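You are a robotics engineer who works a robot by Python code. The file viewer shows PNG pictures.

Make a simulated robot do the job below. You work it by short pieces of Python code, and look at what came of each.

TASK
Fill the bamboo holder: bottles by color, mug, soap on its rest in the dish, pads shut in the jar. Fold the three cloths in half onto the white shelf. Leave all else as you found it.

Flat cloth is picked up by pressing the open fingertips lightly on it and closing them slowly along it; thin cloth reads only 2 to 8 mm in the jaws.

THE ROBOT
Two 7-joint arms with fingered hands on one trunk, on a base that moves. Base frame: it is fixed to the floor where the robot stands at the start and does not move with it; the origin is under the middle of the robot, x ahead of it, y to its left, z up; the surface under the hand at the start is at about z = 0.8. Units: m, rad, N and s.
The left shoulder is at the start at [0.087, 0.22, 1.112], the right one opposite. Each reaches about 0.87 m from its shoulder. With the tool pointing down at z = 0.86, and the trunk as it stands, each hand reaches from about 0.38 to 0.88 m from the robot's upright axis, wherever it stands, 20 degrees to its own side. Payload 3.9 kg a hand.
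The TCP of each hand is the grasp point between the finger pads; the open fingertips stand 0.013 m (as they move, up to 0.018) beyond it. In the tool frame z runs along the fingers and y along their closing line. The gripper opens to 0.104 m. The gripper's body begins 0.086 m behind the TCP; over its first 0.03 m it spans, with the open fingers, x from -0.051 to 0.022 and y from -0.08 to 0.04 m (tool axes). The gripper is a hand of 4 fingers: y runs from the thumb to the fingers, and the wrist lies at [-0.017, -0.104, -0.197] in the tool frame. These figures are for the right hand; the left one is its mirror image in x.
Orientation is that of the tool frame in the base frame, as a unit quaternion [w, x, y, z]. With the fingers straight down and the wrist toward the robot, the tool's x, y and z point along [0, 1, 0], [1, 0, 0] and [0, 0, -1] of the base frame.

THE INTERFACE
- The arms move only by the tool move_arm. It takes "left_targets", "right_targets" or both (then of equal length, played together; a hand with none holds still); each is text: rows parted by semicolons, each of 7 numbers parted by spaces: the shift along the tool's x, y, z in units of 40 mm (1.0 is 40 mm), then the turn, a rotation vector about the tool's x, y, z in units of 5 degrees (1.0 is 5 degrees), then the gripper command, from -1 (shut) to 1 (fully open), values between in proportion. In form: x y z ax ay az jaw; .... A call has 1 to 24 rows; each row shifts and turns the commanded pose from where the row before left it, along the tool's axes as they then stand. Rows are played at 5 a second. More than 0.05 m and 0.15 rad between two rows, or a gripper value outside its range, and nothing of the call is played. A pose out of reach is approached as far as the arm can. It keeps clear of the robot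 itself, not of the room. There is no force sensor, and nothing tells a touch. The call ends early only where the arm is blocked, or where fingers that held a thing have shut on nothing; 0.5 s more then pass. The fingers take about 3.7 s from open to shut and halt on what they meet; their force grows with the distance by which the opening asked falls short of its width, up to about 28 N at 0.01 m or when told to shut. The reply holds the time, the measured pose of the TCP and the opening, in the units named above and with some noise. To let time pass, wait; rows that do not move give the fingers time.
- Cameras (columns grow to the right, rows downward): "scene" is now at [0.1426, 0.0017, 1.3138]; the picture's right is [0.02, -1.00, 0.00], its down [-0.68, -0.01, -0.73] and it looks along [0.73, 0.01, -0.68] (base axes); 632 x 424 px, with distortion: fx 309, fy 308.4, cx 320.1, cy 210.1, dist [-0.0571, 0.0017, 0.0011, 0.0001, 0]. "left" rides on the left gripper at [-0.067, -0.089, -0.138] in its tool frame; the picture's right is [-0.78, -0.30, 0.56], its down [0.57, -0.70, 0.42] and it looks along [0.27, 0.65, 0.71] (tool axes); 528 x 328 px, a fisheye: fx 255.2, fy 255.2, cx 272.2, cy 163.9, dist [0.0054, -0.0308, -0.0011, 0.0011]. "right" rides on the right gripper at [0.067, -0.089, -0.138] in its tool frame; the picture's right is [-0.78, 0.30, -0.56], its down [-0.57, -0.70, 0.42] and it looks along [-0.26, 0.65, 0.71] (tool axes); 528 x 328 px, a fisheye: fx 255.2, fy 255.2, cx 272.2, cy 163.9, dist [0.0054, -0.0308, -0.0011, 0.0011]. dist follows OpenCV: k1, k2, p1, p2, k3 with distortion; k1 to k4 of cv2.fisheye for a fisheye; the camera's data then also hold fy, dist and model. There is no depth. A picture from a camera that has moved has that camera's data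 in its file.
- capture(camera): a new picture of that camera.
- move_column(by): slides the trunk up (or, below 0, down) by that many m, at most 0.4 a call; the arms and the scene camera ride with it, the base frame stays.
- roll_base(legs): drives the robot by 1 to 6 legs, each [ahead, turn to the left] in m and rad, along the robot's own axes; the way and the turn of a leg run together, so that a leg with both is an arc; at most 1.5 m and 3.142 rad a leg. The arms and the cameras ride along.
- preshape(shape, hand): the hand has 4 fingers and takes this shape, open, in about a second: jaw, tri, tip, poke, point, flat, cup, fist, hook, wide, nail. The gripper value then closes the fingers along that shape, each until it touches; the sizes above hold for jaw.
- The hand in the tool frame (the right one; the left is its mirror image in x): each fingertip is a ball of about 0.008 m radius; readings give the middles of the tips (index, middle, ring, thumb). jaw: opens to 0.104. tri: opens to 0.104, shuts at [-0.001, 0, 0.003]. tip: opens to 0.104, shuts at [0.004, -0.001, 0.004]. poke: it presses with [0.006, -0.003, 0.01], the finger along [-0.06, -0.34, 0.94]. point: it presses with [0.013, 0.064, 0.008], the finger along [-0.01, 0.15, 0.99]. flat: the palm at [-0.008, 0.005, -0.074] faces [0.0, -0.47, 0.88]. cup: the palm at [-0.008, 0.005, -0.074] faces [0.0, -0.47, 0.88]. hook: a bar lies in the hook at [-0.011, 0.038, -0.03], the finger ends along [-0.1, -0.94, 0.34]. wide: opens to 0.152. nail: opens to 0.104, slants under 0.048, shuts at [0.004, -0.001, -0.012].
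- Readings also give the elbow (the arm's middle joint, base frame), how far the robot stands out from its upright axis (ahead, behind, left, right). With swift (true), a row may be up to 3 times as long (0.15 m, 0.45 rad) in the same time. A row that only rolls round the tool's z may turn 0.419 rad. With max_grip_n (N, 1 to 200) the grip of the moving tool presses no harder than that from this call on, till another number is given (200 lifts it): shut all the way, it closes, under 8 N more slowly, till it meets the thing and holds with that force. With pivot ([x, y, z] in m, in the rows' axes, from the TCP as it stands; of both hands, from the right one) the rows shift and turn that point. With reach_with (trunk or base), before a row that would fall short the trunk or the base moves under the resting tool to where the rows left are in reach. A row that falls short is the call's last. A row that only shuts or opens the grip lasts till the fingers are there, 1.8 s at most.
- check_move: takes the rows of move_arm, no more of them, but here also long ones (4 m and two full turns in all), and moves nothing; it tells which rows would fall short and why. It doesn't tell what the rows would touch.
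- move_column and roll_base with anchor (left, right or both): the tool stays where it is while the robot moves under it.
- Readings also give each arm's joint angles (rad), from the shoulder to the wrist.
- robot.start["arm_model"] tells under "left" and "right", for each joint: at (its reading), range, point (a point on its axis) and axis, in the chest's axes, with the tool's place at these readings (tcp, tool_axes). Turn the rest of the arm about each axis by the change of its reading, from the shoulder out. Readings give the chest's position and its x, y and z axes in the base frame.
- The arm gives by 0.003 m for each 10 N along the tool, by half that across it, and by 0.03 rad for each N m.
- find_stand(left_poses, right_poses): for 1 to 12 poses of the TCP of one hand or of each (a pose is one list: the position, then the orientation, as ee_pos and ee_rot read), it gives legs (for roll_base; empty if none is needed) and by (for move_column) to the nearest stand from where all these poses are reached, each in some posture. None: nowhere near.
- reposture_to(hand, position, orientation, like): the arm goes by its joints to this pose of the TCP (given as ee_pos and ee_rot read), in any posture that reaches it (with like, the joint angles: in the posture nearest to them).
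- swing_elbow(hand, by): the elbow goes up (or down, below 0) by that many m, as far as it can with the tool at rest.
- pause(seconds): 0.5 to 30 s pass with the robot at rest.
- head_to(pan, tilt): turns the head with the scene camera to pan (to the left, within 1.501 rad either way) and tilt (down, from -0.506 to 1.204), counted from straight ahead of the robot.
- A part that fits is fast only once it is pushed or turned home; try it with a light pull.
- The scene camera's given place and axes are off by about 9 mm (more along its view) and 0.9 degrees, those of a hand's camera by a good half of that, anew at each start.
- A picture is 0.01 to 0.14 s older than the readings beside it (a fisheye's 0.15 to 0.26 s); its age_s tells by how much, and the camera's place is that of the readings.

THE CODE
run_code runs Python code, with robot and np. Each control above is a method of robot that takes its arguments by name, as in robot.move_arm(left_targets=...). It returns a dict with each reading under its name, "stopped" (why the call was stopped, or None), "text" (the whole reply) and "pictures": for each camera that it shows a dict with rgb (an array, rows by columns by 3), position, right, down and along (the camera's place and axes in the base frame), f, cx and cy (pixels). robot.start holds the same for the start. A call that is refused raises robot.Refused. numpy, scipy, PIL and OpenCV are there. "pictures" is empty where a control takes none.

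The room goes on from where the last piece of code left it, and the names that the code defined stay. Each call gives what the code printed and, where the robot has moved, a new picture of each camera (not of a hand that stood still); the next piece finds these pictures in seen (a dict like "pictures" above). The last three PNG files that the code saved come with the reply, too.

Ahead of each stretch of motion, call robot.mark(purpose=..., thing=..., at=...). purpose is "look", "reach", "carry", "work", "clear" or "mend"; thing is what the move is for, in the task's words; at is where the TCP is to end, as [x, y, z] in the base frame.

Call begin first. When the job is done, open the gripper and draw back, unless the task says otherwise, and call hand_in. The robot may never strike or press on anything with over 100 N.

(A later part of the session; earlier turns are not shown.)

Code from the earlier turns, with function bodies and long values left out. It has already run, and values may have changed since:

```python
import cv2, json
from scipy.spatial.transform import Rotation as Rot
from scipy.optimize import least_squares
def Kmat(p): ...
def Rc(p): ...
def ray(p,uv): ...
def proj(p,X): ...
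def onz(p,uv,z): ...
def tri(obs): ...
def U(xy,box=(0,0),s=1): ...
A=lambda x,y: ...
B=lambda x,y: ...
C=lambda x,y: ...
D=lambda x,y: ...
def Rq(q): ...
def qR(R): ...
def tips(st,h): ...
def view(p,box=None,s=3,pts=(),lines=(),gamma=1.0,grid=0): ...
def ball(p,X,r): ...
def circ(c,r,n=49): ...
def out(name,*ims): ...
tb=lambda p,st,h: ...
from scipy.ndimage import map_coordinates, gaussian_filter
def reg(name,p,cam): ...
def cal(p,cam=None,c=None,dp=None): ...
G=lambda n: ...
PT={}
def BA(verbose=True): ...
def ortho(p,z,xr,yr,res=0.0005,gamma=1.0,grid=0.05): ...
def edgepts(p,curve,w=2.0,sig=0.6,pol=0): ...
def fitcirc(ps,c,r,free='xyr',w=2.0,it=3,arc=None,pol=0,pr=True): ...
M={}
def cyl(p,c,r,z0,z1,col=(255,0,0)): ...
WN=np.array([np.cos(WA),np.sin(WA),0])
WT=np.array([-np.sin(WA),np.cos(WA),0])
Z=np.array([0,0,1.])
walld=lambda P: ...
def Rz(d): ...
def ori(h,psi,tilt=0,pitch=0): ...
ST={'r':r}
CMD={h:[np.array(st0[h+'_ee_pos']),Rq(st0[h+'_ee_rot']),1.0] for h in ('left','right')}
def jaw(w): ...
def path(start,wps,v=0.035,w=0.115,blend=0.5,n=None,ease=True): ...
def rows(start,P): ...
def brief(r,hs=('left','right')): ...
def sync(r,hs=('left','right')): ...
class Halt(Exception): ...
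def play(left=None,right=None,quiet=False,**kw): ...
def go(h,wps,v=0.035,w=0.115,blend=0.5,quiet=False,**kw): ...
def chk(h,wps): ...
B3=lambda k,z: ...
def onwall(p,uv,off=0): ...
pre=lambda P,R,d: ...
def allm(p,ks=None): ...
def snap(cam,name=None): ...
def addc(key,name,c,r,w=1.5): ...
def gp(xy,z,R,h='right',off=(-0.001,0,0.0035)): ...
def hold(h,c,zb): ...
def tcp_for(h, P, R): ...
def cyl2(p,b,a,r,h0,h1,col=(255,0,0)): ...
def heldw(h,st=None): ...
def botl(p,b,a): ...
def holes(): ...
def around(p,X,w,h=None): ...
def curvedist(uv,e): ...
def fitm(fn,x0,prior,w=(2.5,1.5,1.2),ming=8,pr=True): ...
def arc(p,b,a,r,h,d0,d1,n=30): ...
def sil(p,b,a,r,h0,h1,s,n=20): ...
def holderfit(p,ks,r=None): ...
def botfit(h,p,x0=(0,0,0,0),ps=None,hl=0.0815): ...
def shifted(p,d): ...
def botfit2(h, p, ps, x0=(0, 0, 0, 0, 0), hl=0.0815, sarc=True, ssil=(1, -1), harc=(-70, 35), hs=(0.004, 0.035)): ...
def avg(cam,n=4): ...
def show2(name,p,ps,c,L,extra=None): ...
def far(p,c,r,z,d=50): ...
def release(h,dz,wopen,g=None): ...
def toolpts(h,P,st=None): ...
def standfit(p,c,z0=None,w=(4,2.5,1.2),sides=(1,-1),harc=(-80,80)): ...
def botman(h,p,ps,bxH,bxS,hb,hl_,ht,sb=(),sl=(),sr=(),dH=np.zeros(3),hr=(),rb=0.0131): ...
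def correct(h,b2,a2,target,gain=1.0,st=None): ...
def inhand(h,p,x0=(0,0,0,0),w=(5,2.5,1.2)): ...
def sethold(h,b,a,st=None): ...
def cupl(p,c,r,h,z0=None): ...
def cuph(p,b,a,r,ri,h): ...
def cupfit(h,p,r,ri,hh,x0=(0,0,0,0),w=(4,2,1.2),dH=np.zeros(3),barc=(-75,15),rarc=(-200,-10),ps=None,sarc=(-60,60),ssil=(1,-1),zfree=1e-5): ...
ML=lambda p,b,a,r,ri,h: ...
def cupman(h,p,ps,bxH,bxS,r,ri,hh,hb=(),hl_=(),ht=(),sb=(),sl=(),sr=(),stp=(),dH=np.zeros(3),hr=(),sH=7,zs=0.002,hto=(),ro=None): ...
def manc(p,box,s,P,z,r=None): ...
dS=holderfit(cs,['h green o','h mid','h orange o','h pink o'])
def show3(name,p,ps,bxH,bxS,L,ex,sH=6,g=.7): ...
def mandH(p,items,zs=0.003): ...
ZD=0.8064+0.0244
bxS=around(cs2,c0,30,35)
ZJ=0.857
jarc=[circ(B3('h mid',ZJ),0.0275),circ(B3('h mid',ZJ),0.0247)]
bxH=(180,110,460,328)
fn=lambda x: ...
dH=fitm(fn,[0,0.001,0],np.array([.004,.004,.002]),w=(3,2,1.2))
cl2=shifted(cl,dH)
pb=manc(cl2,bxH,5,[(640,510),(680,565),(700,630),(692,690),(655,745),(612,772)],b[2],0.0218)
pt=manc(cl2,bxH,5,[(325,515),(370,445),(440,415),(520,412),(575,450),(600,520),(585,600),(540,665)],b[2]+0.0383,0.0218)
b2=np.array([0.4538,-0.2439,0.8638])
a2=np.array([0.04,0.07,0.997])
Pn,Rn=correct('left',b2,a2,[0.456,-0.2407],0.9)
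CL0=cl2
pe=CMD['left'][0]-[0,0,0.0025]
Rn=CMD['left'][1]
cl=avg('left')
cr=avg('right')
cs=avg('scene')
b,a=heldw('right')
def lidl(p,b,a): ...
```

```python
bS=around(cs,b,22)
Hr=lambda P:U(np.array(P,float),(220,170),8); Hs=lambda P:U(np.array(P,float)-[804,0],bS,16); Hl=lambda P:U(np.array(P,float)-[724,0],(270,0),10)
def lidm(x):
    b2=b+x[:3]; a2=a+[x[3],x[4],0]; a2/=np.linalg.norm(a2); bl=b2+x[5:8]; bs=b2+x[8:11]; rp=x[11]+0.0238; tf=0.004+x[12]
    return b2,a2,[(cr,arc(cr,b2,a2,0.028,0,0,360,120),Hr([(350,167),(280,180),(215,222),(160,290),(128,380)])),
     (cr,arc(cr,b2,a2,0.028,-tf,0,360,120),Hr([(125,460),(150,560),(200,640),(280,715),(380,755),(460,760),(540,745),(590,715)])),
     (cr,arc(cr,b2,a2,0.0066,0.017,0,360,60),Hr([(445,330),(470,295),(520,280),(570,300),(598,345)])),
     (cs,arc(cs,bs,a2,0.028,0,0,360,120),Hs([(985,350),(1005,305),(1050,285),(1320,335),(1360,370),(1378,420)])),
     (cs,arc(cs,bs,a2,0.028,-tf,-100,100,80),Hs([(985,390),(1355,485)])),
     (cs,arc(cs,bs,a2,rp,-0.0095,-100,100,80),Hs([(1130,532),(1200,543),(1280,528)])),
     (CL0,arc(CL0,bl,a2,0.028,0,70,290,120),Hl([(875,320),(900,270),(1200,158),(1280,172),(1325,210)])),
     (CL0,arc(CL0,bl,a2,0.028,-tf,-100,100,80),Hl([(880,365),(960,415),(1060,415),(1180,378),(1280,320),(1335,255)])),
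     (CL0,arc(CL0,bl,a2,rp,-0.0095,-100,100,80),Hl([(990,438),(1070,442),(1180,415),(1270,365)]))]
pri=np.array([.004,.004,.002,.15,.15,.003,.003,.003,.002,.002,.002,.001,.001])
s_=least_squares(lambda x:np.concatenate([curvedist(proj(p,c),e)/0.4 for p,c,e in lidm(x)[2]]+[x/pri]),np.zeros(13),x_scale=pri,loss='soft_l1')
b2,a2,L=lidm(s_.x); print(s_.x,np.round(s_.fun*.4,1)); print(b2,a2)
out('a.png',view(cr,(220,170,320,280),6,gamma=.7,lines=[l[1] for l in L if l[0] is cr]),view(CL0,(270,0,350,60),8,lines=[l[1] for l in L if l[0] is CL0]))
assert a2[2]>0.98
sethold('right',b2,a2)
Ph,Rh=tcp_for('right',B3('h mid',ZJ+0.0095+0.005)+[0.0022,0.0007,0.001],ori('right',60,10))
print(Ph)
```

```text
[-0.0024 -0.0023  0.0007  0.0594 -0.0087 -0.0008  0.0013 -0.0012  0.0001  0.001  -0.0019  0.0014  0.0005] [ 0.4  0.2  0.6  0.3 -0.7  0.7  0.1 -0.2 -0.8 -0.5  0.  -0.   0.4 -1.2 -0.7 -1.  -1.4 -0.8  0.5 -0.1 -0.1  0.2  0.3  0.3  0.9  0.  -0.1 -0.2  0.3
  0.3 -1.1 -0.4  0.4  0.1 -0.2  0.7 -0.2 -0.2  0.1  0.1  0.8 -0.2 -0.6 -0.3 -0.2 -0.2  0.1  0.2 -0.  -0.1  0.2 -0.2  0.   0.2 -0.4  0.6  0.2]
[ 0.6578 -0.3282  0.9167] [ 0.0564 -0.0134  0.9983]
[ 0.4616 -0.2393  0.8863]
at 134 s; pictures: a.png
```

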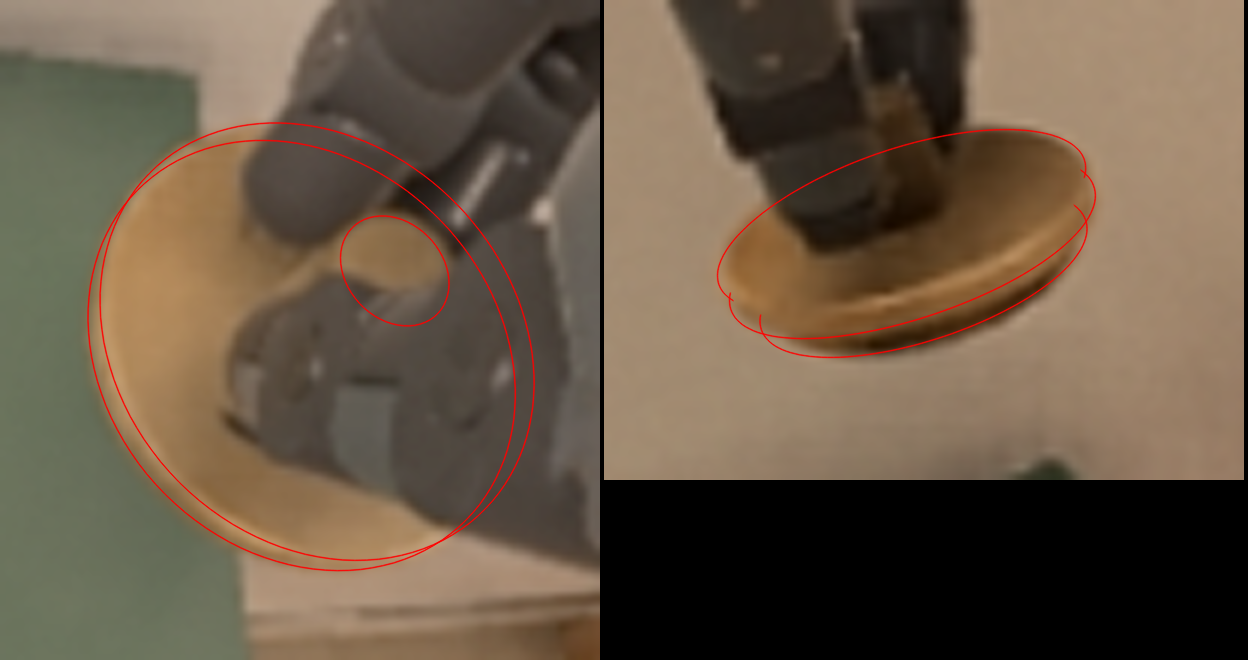

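```python
U0=0.731*WN[0]
def W3(d,v,z): return (U0-d)*WN+v*WT+z*Z
def dv(P): P=np.array(P); return np.stack([U0-P[...,:2]@WN[:2],P[...,:2]@WT[:2]],-1)
def orthow(p,z,dr,vr,res=0.0005,gamma=0.8,grid=0.05,marks=()):
    ds=np.arange(dr[0],dr[1],res); vs=np.arange(vr[1],vr[0],-res)
    DD,VV=np.meshgrid(ds,vs,indexing='ij')
    P=(U0-DD.reshape(-1,1))*WN+VV.reshape(-1,1)*WT+z*Z
    uv=proj(p,P).reshape(*DD.shape,2).astype(np.float32)
    c=(P-p['position']); bad=((c@p['along'])/np.linalg.norm(c,axis=1)<(0.5 if p['model']!='fisheye' else 0.02)).reshape(DD.shape); uv[bad]=-10
    im=(255*(p['rgb']/255.)**gamma).astype(np.uint8)
    o=cv2.remap(np.ascontiguousarray(im),uv[...,0],uv[...,1],cv2.INTER_CUBIC)
    if grid:
        ov=o.copy()
        for x in np.arange(np.ceil(dr[0]/grid-1e-6)*grid,dr[1],grid):
            r_=int(round((x-dr[0])/res)); cv2.line(ov,(0,r_),(o.shape[1],r_),(255,255,0),1)
            for i in (o,ov): cv2.putText(i,'%.2f'%x,(2,r_-2),0,0.4,(255,255,0),1)
        for y in np.arange(np.ceil(vr[0]/grid-1e-6)*grid,vr[1],grid):
            c_=int(round((vr[1]-y)/res)); cv2.line(ov,(c_,0),(c_,o.shape[0]),(255,255,0),1)
            for i in (o,ov): cv2.putText(i,'%.2f'%y,(c_+2,12),0,0.4,(255,255,0),1)
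        o=cv2.addWeighted(o,0.8,ov,0.2,0)
    for d_,v_ in marks: cv2.drawMarker(o,(int(round((vr[1]-v_)/res)),int(round((d_-dr[0])/res))),(255,0,0),cv2.MARKER_CROSS,11,1)
    return o
def segw(p,z,dr,vr,seed,res=0.0005,thr=None):
    o=orthow(p,z,dr,vr,res,1.0,0).astype(float)+1; o=gaussian_filter(o,(2,2,0))
    green=(o[...,1]-(o[...,0]+o[...,2])/2)/o.sum(2)
    m=(green<(thr or 0.035)).astype(np.uint8); m=cv2.morphologyEx(m,cv2.MORPH_OPEN,np.ones((7,7),np.uint8))
    n,l=cv2.connectedComponents(m); k=l[int((seed[0]-dr[0])/res),int((vr[1]-seed[1])/res)]
    return l==k
def spans(m,dr,vr,ds,res=0.0005):
    for d_ in ds:
        i=np.nonzero(m[int((d_-dr[0])/res)])[0]
        if len(i): print('d %.3f v %.4f..%.4f mid %.4f w %.4f'%(d_,vr[1]-i[-1]*res,vr[1]-i[0]*res,vr[1]-(i[0]+i[-1])/2*res,(i[-1]-i[0])*res))
g2=G('s2')
out('a.png',orthow(g2,0.803,(0.0,0.4),(-0.15,0.62),0.0005))
dr,vr=(0.03,0.348),(-0.115,0.152)
m=segw(g2,0.803,dr,vr,(0.2,0.02)); spans(m,dr,vr,np.arange(0.09,0.335,0.02))
i=np.nonzero(m[:,int((vr[1]-0.02)/0.0005)])[0]; print(dr[0]+i[[0,-1]]*0.0005)
```

```text
d 0.090 v -0.1040..0.1435 mid 0.0197 w 0.2475
d 0.110 v -0.1045..0.1420 mid 0.0187 w 0.2465
d 0.130 v -0.1050..0.1410 mid 0.0180 w 0.2460
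d 0.150 v -0.1065..0.1415 mid 0.0175 w 0.2480
d 0.170 v -0.1075..0.1430 mid 0.0177 w 0.2505
d 0.190 v -0.1080..0.1450 mid 0.0185 w 0.2530
d 0.210 v -0.1075..0.1470 mid 0.0197 w 0.2545
d 0.230 v -0.1055..0.1480 mid 0.0212 w 0.2535
d 0.250 v -0.1025..0.1480 mid 0.0227 w 0.2505
d 0.270 v -0.1000..0.1485 mid 0.0242 w 0.2485
d 0.290 v -0.0985..0.1485 mid 0.0250 w 0.2470
d 0.310 v -0.0970..0.1500 mid 0.0265 w 0.2470
d 0.330 v -0.0975..0.1520 mid 0.0272 w 0.2495
[0.072  0.3285]
at 134 s; pictures: a.png
```

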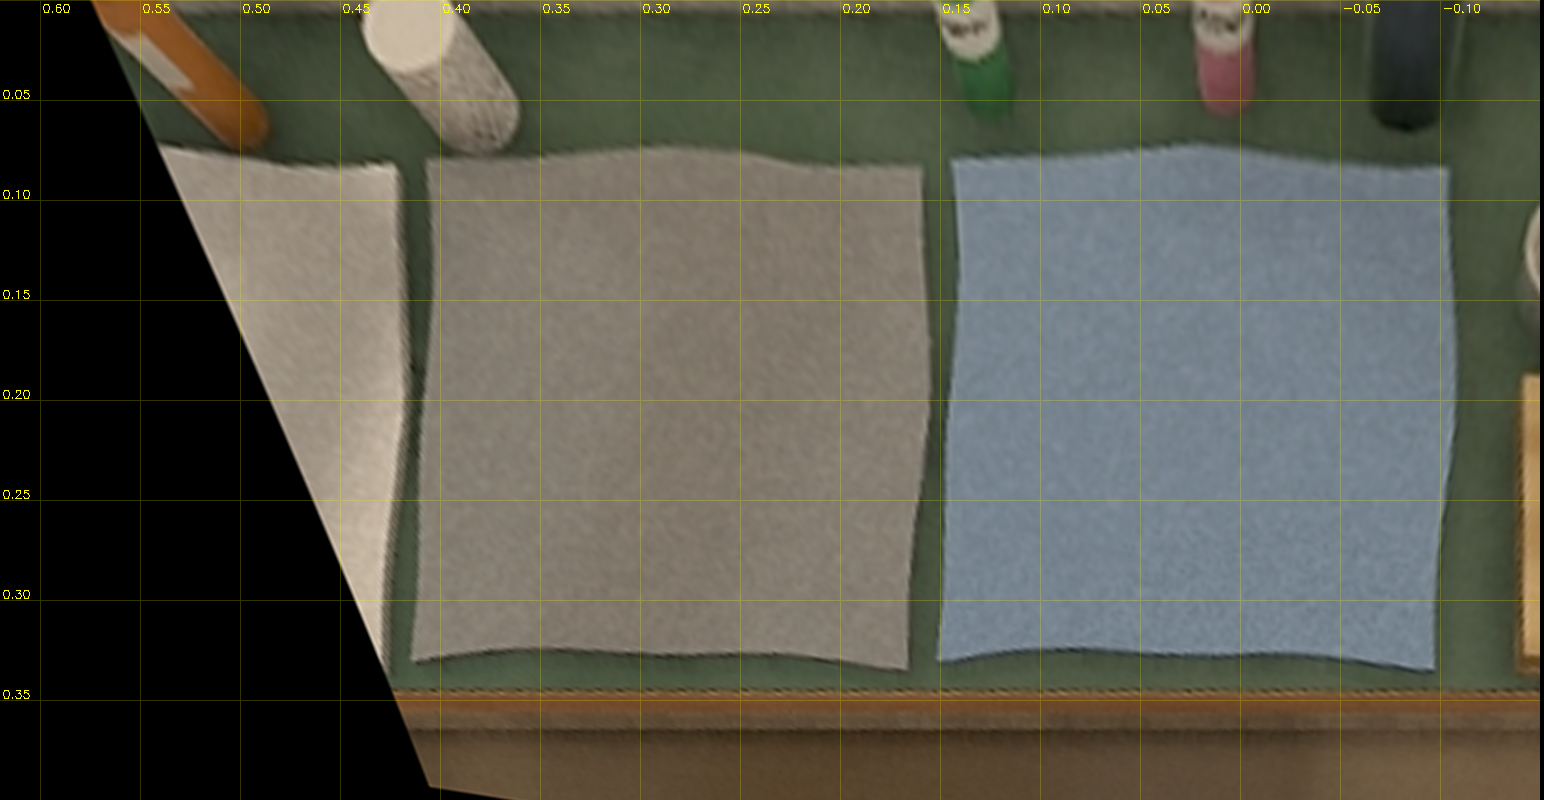

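```python
AM=robot.start['arm_model']
def fk(h,q):
    m=AM[h]; R=np.eye(3); t=np.zeros(3); pts=[];axs=[]
    for i in range(7):
        p=np.array(m['point'][i]); ax=np.array(m['axis'][i]); ax=ax/np.linalg.norm(ax)
        pts.append(R@p+t); axs.append(R@ax)
        Q=Rot.from_rotvec(ax*(q[i]-m['at'][i])).as_matrix()
        t=t+R@(p-Q@p); R=R@Q
    T=np.array(m['tool_axes']).T; U_,_,Vt=np.linalg.svd(T)
    return R@np.array(m['tcp'])+t,R@(U_@Vt),np.array(pts),np.array(axs)
def chest(st=None):
    st=st or ST['r']; return np.array(st['chest position']),np.array(st['chest axes']).T
def ik(h,P,R,q0,ch=None,wq=0.02):
    c,C=ch or chest(); P=C.T@(np.array(P)-c); R=C.T@R; rg=np.array(AM[h]['range'])
    def f(q):
        p,S,_,_=fk(h,q); return np.r_[(p-P)*10,Rot.from_matrix(S@R.T).as_rotvec()*2,(q[:4]-np.array(q0)[:4])*wq]
    s=least_squares(f,np.clip(q0,rg[:,0]+1e-3,rg[:,1]-1e-3),bounds=(rg[:,0],rg[:,1]))
    return s.x,np.linalg.norm(s.fun[:6])
for h in ('left','right'):
    p,S,pp,ax=fk(h,ST['r'][h+'_joint angles']); c,C=chest(); print(c+C@p,ST['r'][h+'_ee_pos'],c+C@pp[3],ST['r'][h+'_elbow'])
RL=ori('left',-90,-5); RR=ori('right',-90,0)
FL=W3(0.105,0.02,0.812); FR=W3(0.302,0.025,0.812); print(FL,FR)
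print(ik('left',FL,RL,[1.3,0.7,-1.3,1.5,0.9,-1.0,0.5]))
print(ik('right',FR,RR,[1.5,0.9,-1.6,2.0,-1.0,1.0,2.2]),ik('right',FR,RR,[1.5,0.9,-1.6,2.0,2.0,-1.0,-1.0]))
chk('left',[(pe+[0,0,0.07],Rn),(FL+[0,0,0.06],RL),(FL,RL)])
```

```text
[ 0.4569 -0.2385  0.8699] [0.4564, -0.2389, 0.8696] [0.3671 0.1284 1.1098] [0.367, 0.1281, 1.11]
[ 0.6611 -0.3253  0.931 ] [0.6612, -0.3259, 0.9304] [ 0.2338 -0.4597  1.1957] [0.2339, -0.46, 1.196]
[0.6193 0.0732 0.812 ] [0.4226 0.0613 0.812 ]
(array([ 1.2514,  0.9166, -1.3088,  1.548 ,  1.89  , -0.8504, -0.8118]), np.float64(6.112964959229543e-05))
(array([ 1.4394,  0.8492, -1.6697,  1.7507, -1.1064,  0.6143,  2.3412]), np.float64(6.342543008335963e-05)) (array([ 1.4745,  0.8832, -1.6266,  2.1161,  1.5875, -0.5817, -0.2065]), np.float64(2.8566874907724713e-05))
every row is in reach
left fingertips at the last pose, as now bent (base frame): [[0.612, 0.04, 0.807], [0.633, 0.041, 0.809], [0.643, 0.083, 0.869], [0.616, 0.109, 0.809]]
at 134 s; pictures: scene
```

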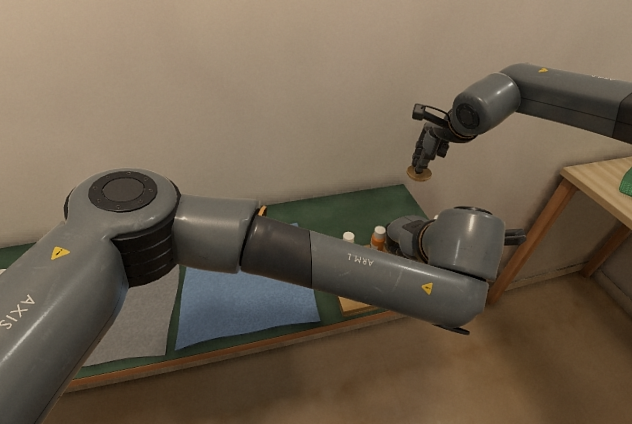

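```python
robot.mark(purpose="carry",thing="jar lid",at=(Ph-[0,0,0.009]).tolist())
PL=path(CMD['left'],[(pe+[0,0,0.065],None,None,0.8),(FL+[-0.02,-0.02,0.11],RL,jaw(0.04)),(FL+[0,0,0.06],RL,None,0.7)],v=0.04)
PR=[tuple(CMD['right'])]*8+path(CMD['right'],[(np.array([0.55,-0.27,0.935]),None,None),(Ph+[0.002,0,0.045],Rh,None),(Ph,Rh,None,0.5)],v=0.035)
print(len(PL),len(PR))
r=play(left=PL,right=PR)
cr=avg('right'); cs=avg('scene'); cl=avg('left'); b,a=heldw('right')
fn=lambda x:[(cr,arc(cr,M[k][:3]+x,Z,0.021,0,-100,100,40)) for k in ['h green','h orange','h purple']]
dH=fitm(fn,[0.002,0.001,0.001],np.array([.004,.004,.002]),w=(4,2,1.2))
cr2=shifted(cr,dH); cs2=shifted(cs,dS); c0=b-dH-a*0.015; bxH=around(cr2,c0,70); bxS=around(cs2,c0,30,35)
jarc=[circ([0.456,-0.2407,ZJ],0.0277),circ([0.456,-0.2407,ZJ],0.0247),circ(M['h mid'][:3],0.0286)]
show3('b.png',cr2,cs2,bxH,bxS,[(p,l[0]) for p in (cr2,cs2) for l in lidl(p,b-dH,a)],jarc); show3('c.png',cr2,cs2,bxH,bxS,[],[])
print(b-dH,a)
```

```text
20 21
t 138.3 stopped None
 left [0.6192, 0.0732, 0.8709] err mm [-0.1  0.  -1.1] deg [-0.2 -0.1  0. ] w 0.0407 q [ 1.37  0.98 -1.33  1.6   1.98 -0.89 -0.78] elb [0.33 0.38 1.13]
 right [0.4623, -0.2401, 0.8861] err mm [ 0.7 -0.8 -0.2] deg [ 0.  -0.1  0.1] w 0.0085 q [ 1.65  1.5  -1.67  2.32 -2.14  1.5  -0.89] elb [ 0.22 -0.46  1.21]
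fit mm [1.4 1.3 0.6] med res px 0.29 [40, 40, 40]
[ 0.4574 -0.2419  0.8717] [-0.0026 -0.0003  1.    ]
at 138 s; pictures: scene, right, left, b.png, c.png
```

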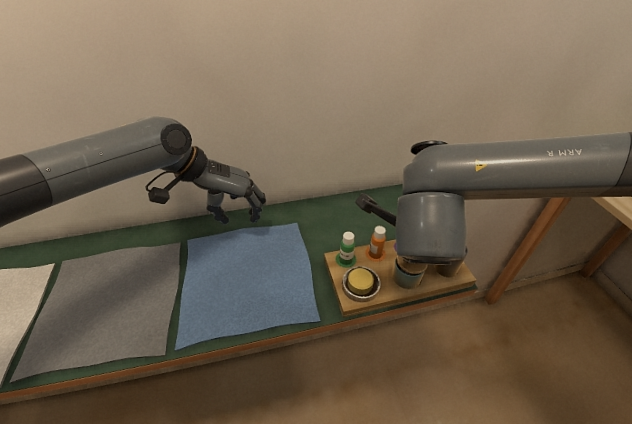

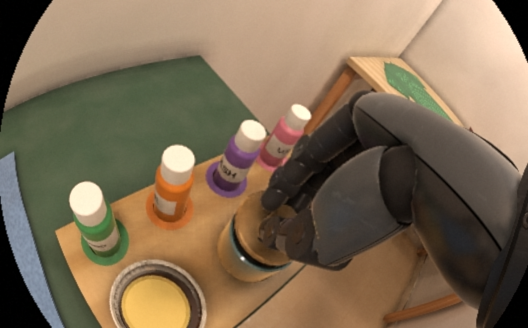

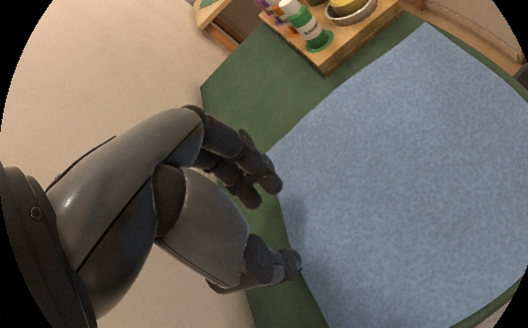

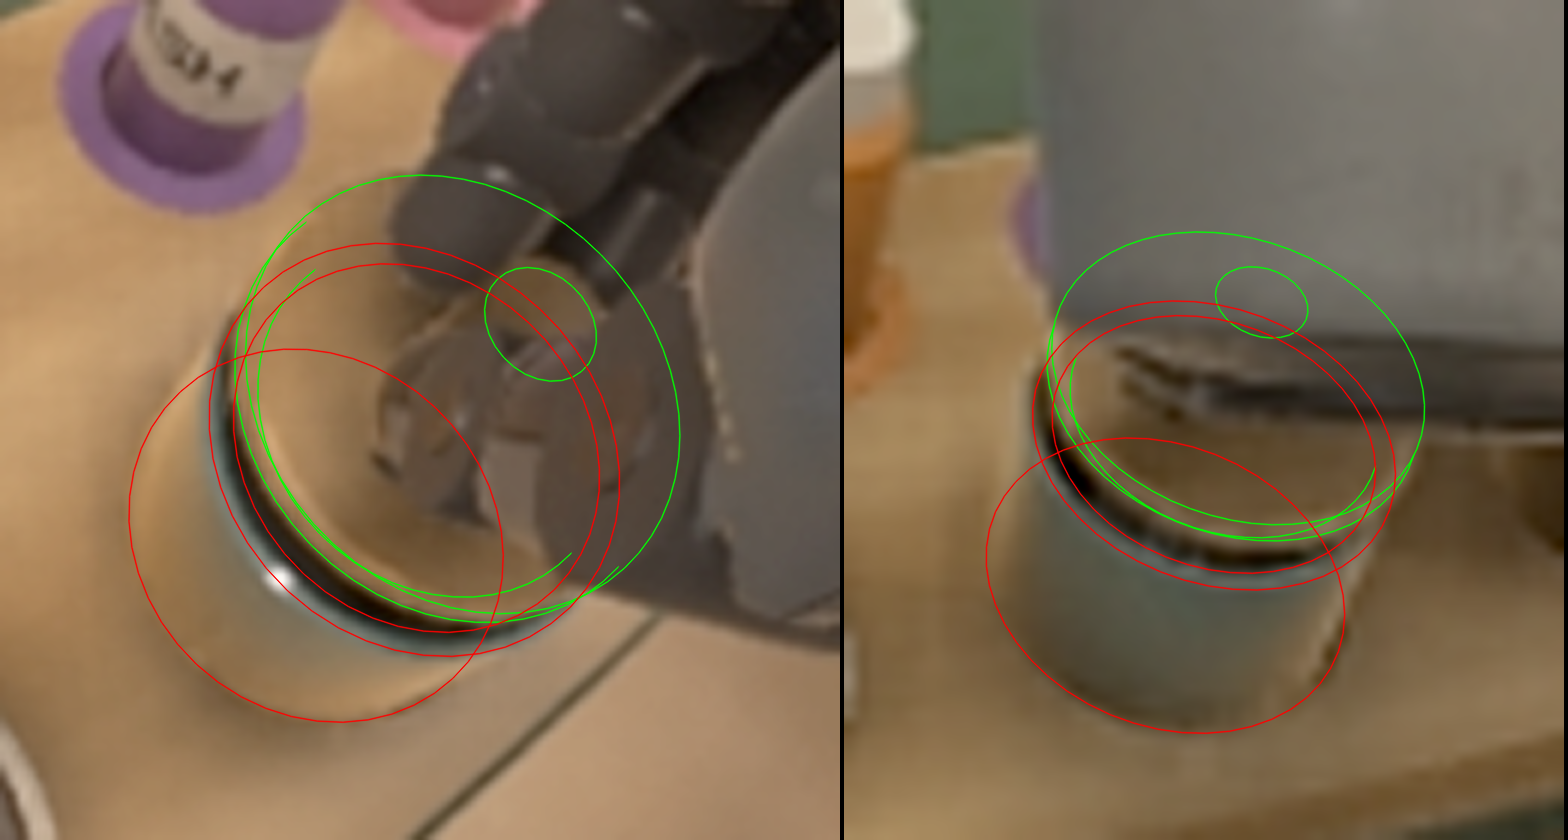

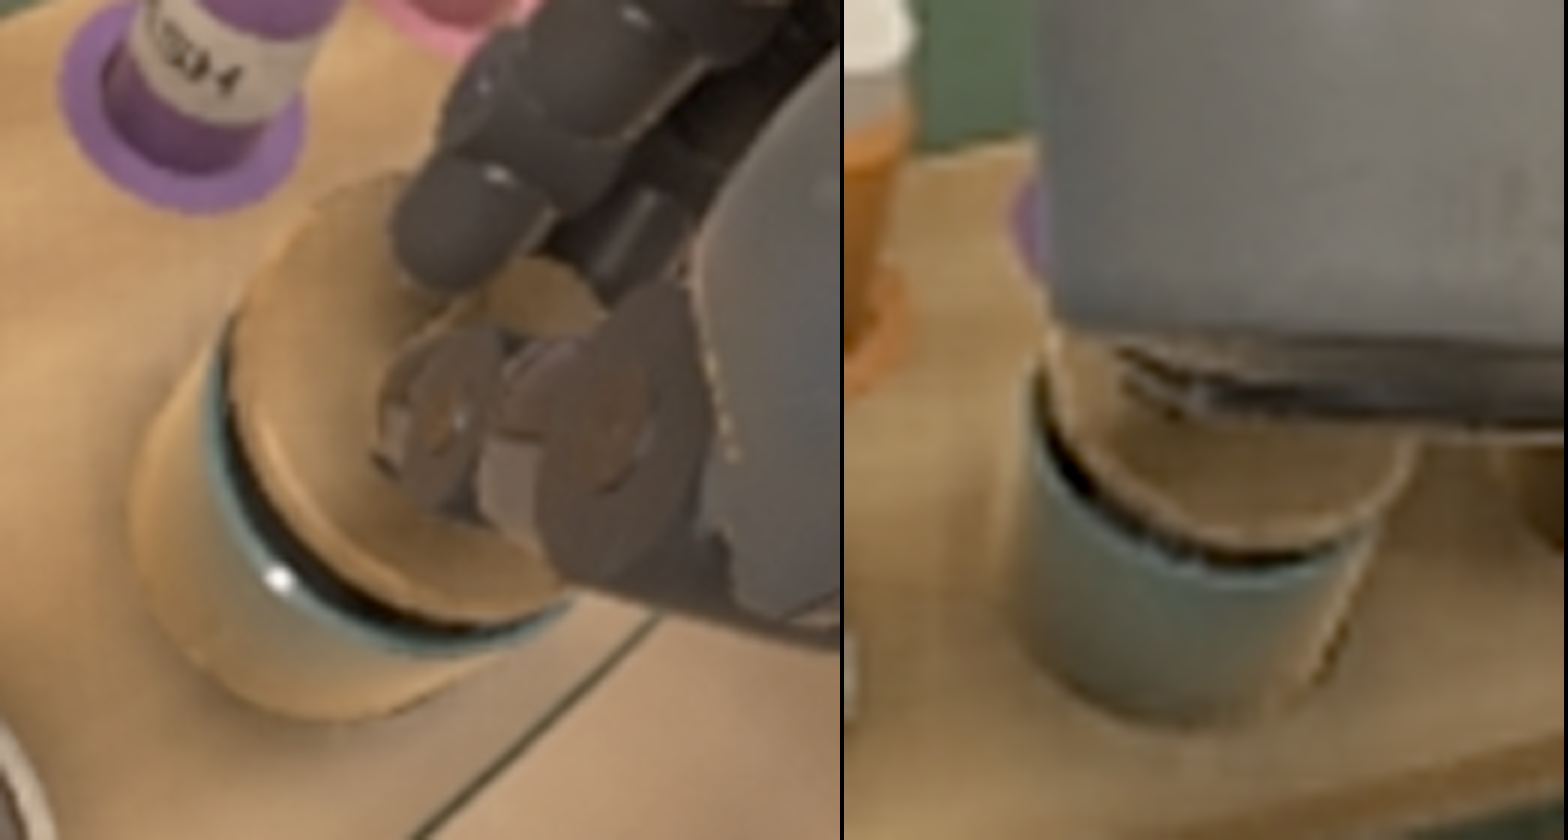

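```python
Pn=CMD['right'][0]+[-0.0009,0.0012,0]; Rn=CMD['right'][1]
r=play(right=[(Pn-[0,0,d],Rn,-1) for d in (0.001,0.003,0.006,0.009,0.011)])
cr=avg('right'); cs=avg('scene'); b,a=heldw('right'); cr2=shifted(cr,dH); cs2=shifted(cs,dS)
show3('b.png',cr2,cs2,bxH,bxS,[(p,l[0]) for p in (cr2,cs2) for l in lidl(p,b-dH,a)],jarc); show3('c.png',cr2,cs2,bxH,bxS,[],[]); print(b-dH)
```

```text
t 139.6 stopped None
 right [0.4621, -0.2386, 0.8793] err mm [ 1.4 -0.5  4. ] deg [-0.1 -0.3  0.1] w 0.0081 q [ 1.63  1.48 -1.68  2.31 -2.16  1.5  -0.87] elb [ 0.23 -0.46  1.2 ]
[ 0.4572 -0.2404  0.8648]
at 140 s; pictures: scene, right, b.png, c.png
```

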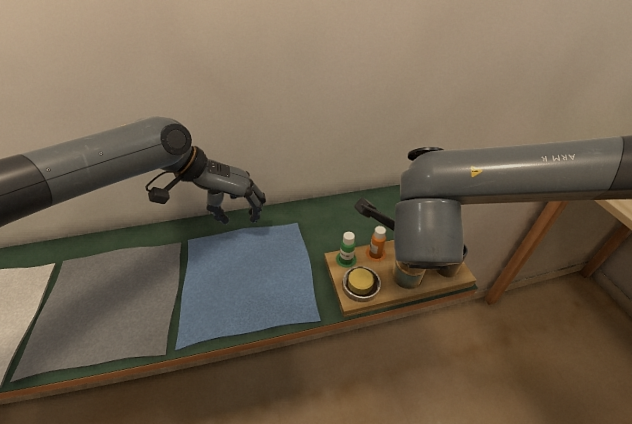

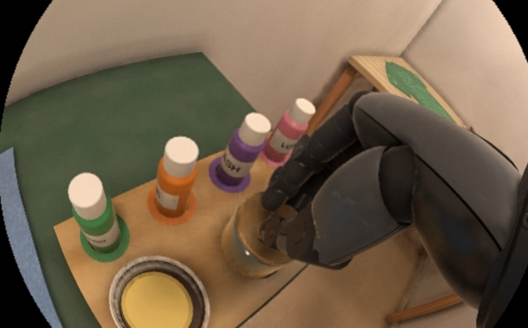

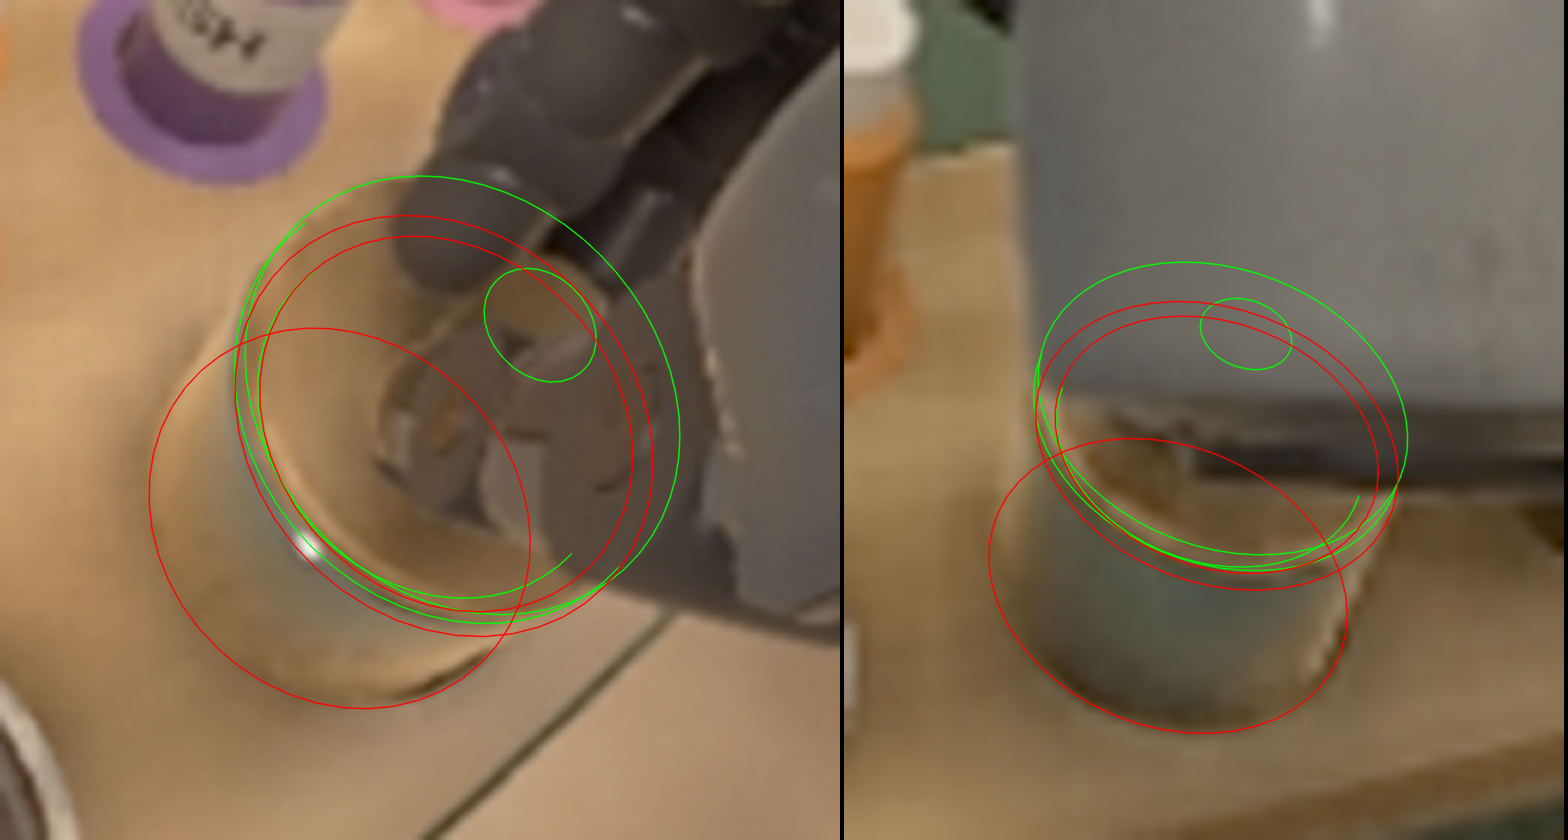

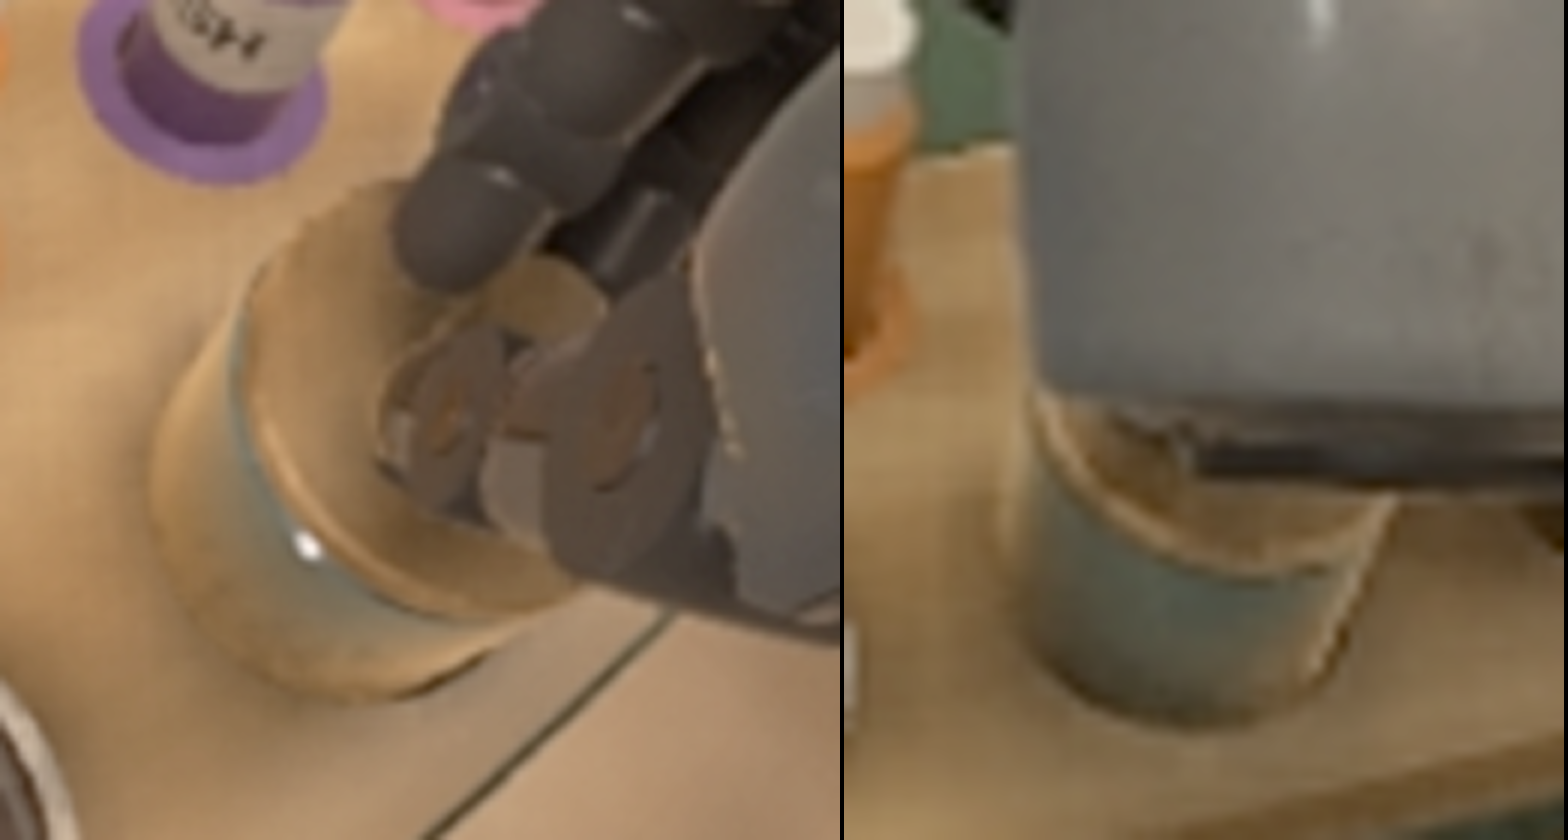

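```python
p1=CMD['right'][0]
robot.mark(purpose="work",thing="jar lid",at=(p1+[-0.002,0,0]).tolist())
r=play(right=[(p1+[-0.0005,0,0.002],Rn,-1),(p1+[-0.0018,0,0.0025],Rn,-1),(p1+[-0.002,0,0.0015],Rn,-1),(p1+[-0.002,0,0.0],Rn,-1)])
cr=avg('right'); cs=avg('scene'); b,a=heldw('right'); cr2=shifted(cr,dH); cs2=shifted(cs,dS)
show3('c.png',cr2,cs2,bxH,bxS,[],[]); print(b-dH,r['right_fingertips'])
```

```text
t 140.5 stopped None
 right [0.4612, -0.2385, 0.879] err mm [ 2.5 -0.4  3.7] deg [-0.1 -0.3  0.1] w 0.0081 q [ 1.63  1.48 -1.68  2.32 -2.16  1.5  -0.87] elb [ 0.23 -0.46  1.2 ]
[ 0.4563 -0.2403  0.8645] [[0.008, 0.0072, 0.0037], [-0.0112, 0.0129, 0.0026], [-0.0297, -0.0035, -0.0646], [0.0004, -0.0117, 0.0024]]
at 141 s; pictures: scene, c.png
```

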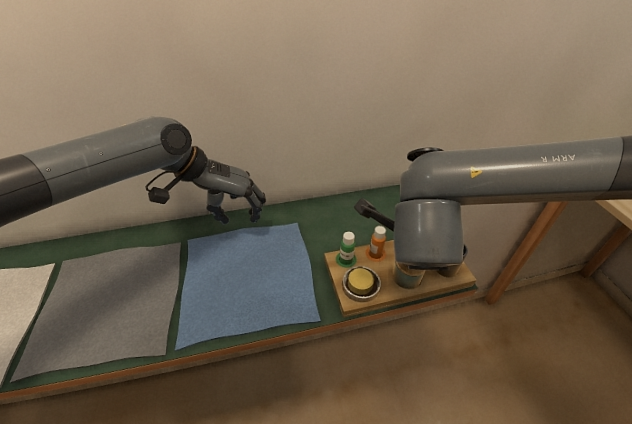

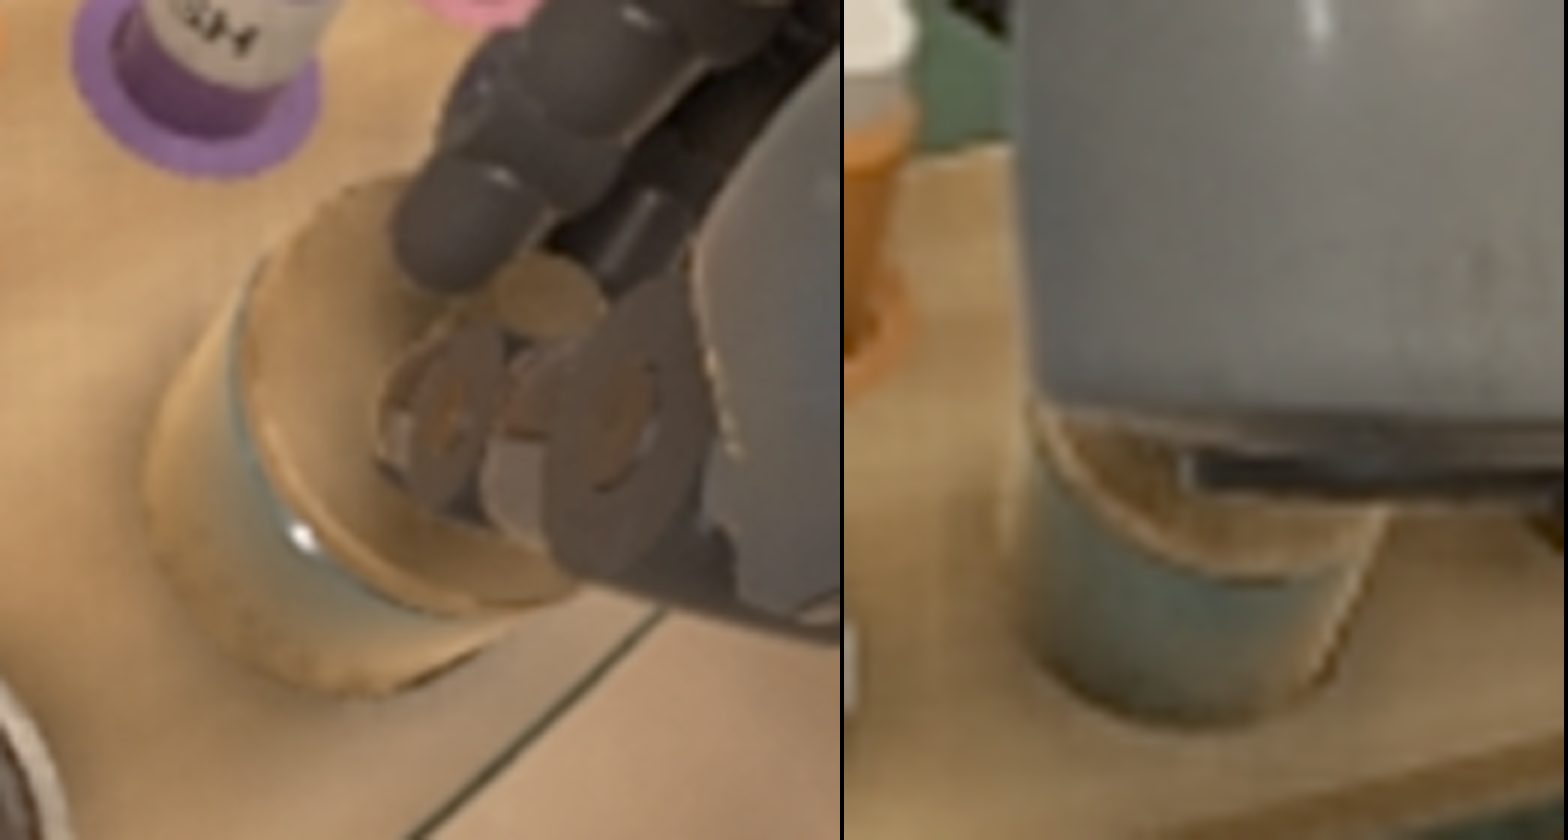

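```python
pe=np.array([0.4608,-0.2385,0.8792])
robot.mark(purpose="clear",thing="jar lid",at=(pe+[-0.02,0.05,0.08]).tolist())
r=play(right=[(pe,Rn,-1),(pe,Rn,jaw(0.034))],quiet=True)
cA=avg('right')
r=go('right',[(pe+[0,0,0.035],None,None,0.6),(pe+[-0.02,0.05,0.08],None,jaw(0.04))],v=0.035)
cr=avg('right'); cs=avg('scene')
cJ=np.array([0.456,-0.2407,0.86])
out('a.png',view(cA,bxH,6,gamma=.8),view(cr,around(cr,cJ,45),9,gamma=.8))
out('b.png',view(cs,around(cs,cJ,30,35),12,gamma=.7))
```

```text
t 143.6 stopped None
 right [0.4416, -0.1893, 0.9595] err mm [ 0.8 -0.8  0.3] deg [ 0.  -0.1  0. ] w 0.0396 q [ 1.78  1.42 -1.52  2.34 -1.91  1.69 -0.87] elb [ 0.24 -0.44  1.23]
at 144 s; pictures: scene, right, a.png, b.png
```

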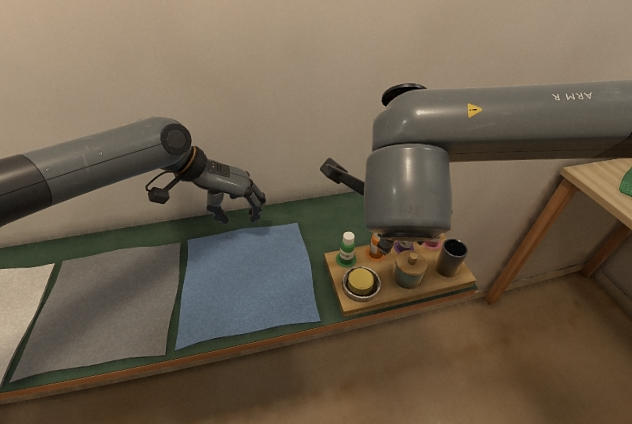

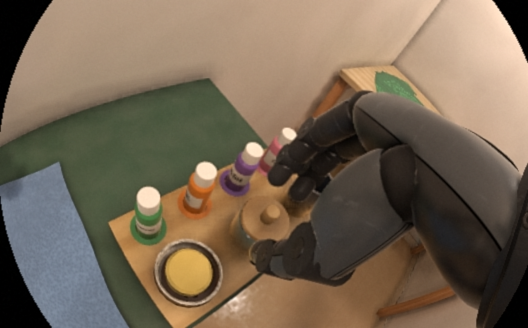

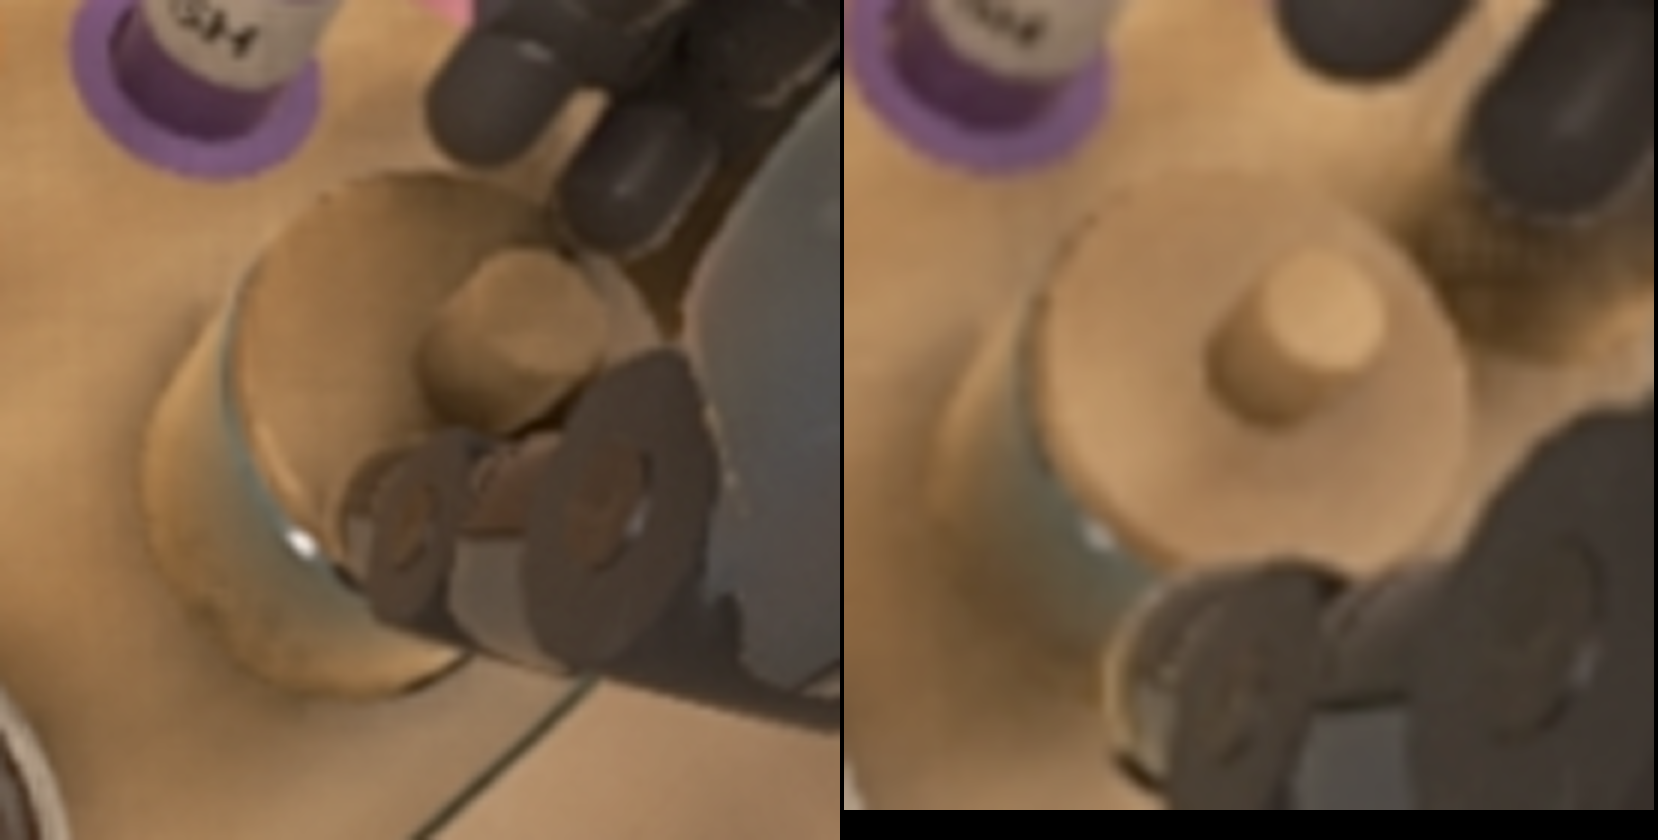

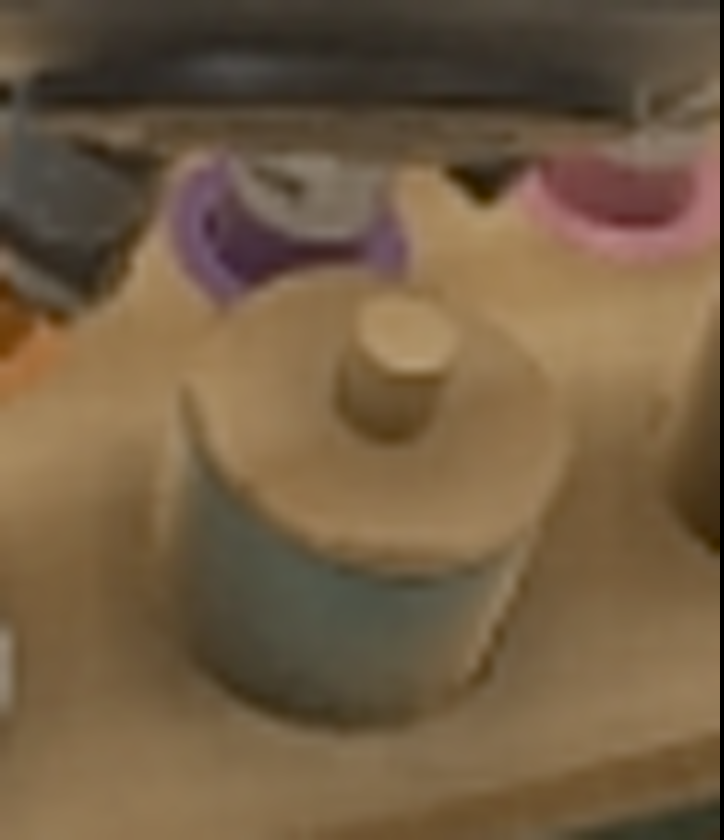

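```python
fn=lambda x:[(cr,arc(cr,M[k][:3]+x,Z,0.021,0,-100,100,40)) for k in ['h green','h orange','h purple']]+[(cr,circ(B3('h big',ZD)+x,0.0353))]
dH1=fitm(fn,[0.002,0.001,0.001],np.array([.004,.004,.002]),w=(4,2,1.2))
fn=lambda x:[(cs,arc(cs,M[k][:3]+x,Z,0.021,0,-90,90,40)) for k in ['h green','h pink']]+[(cs,np.linspace(PT['holder NL'],PT['holder NR'],50)[2:-2]+x),(cs,np.linspace(PT['holder FL'],PT['holder NL'],30)[2:-2]+x)]
dS1=fitm(fn,[0,0,0],np.array([.002,.002,.001]),w=(2,1.2))
c1=shifted(cr,dH1); c2=shifted(cs,dS1); c3=shifted(cA,dH)
bR=around(cr,cJ,45); bS=around(cs,cJ,30,35)
print(tri([(c1,U((1323-844,310),bR,9)),(c2,U((405,335),bS,12)),(c3,U((545,312),bxH,6))]))
fn=lambda x:[(c1,arc(c1,np.array([0.456,-0.2407,0.862])+x[:3],Z,0.0275+x[3],0,-200,-10,50)),(c1,arc(c1,np.array([0.456,-0.2407,0.862])+x[:3],Z,0.0275+x[3],0,110,170,20)),(c2,arc(c2,np.array([0.456,-0.2407,0.862])+x[:3],Z,0.0275+x[3],0,90,270,50)),(c3,arc(c3,np.array([0.456,-0.2407,0.862])+x[:3],Z,0.0275+x[3],0,-220,-80,50))]
x=fitm(fn,[0,0,0,0],np.array([.003,.003,.004,.002]),w=(2.5,1.5,1.0))
ex=[circ([0.4565,-0.2405,ZJ],0.0277)]
out('a.png',view(c1,bR,9,gamma=.8,lines=[(l[1],(0,255,0)) for l in fn(x) if l[0] is c1]+ex),view(c2,bS,12,gamma=.7,lines=[(l[1],(0,255,0)) for l in fn(x) if l[0] is c2]+ex))
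```

```text
fit mm [2.7 1.6 1.4] med res px 0.25 [40, 40, 40, 31]
fit mm [-0.2  0.5  0.3] med res px 0.16 [40, 27, 46, 26]
(array([ 0.4568, -0.2414,  0.8825]), [array([-0.2, -0.3]), array([ 0.3, -0.3]), array([-0.3,  1.3])])
fit mm [ 0.6 -0.9  3.7 -0.1] med res px 0.25 [43, 20, 42, 28]
at 144 s; pictures: a.png
```

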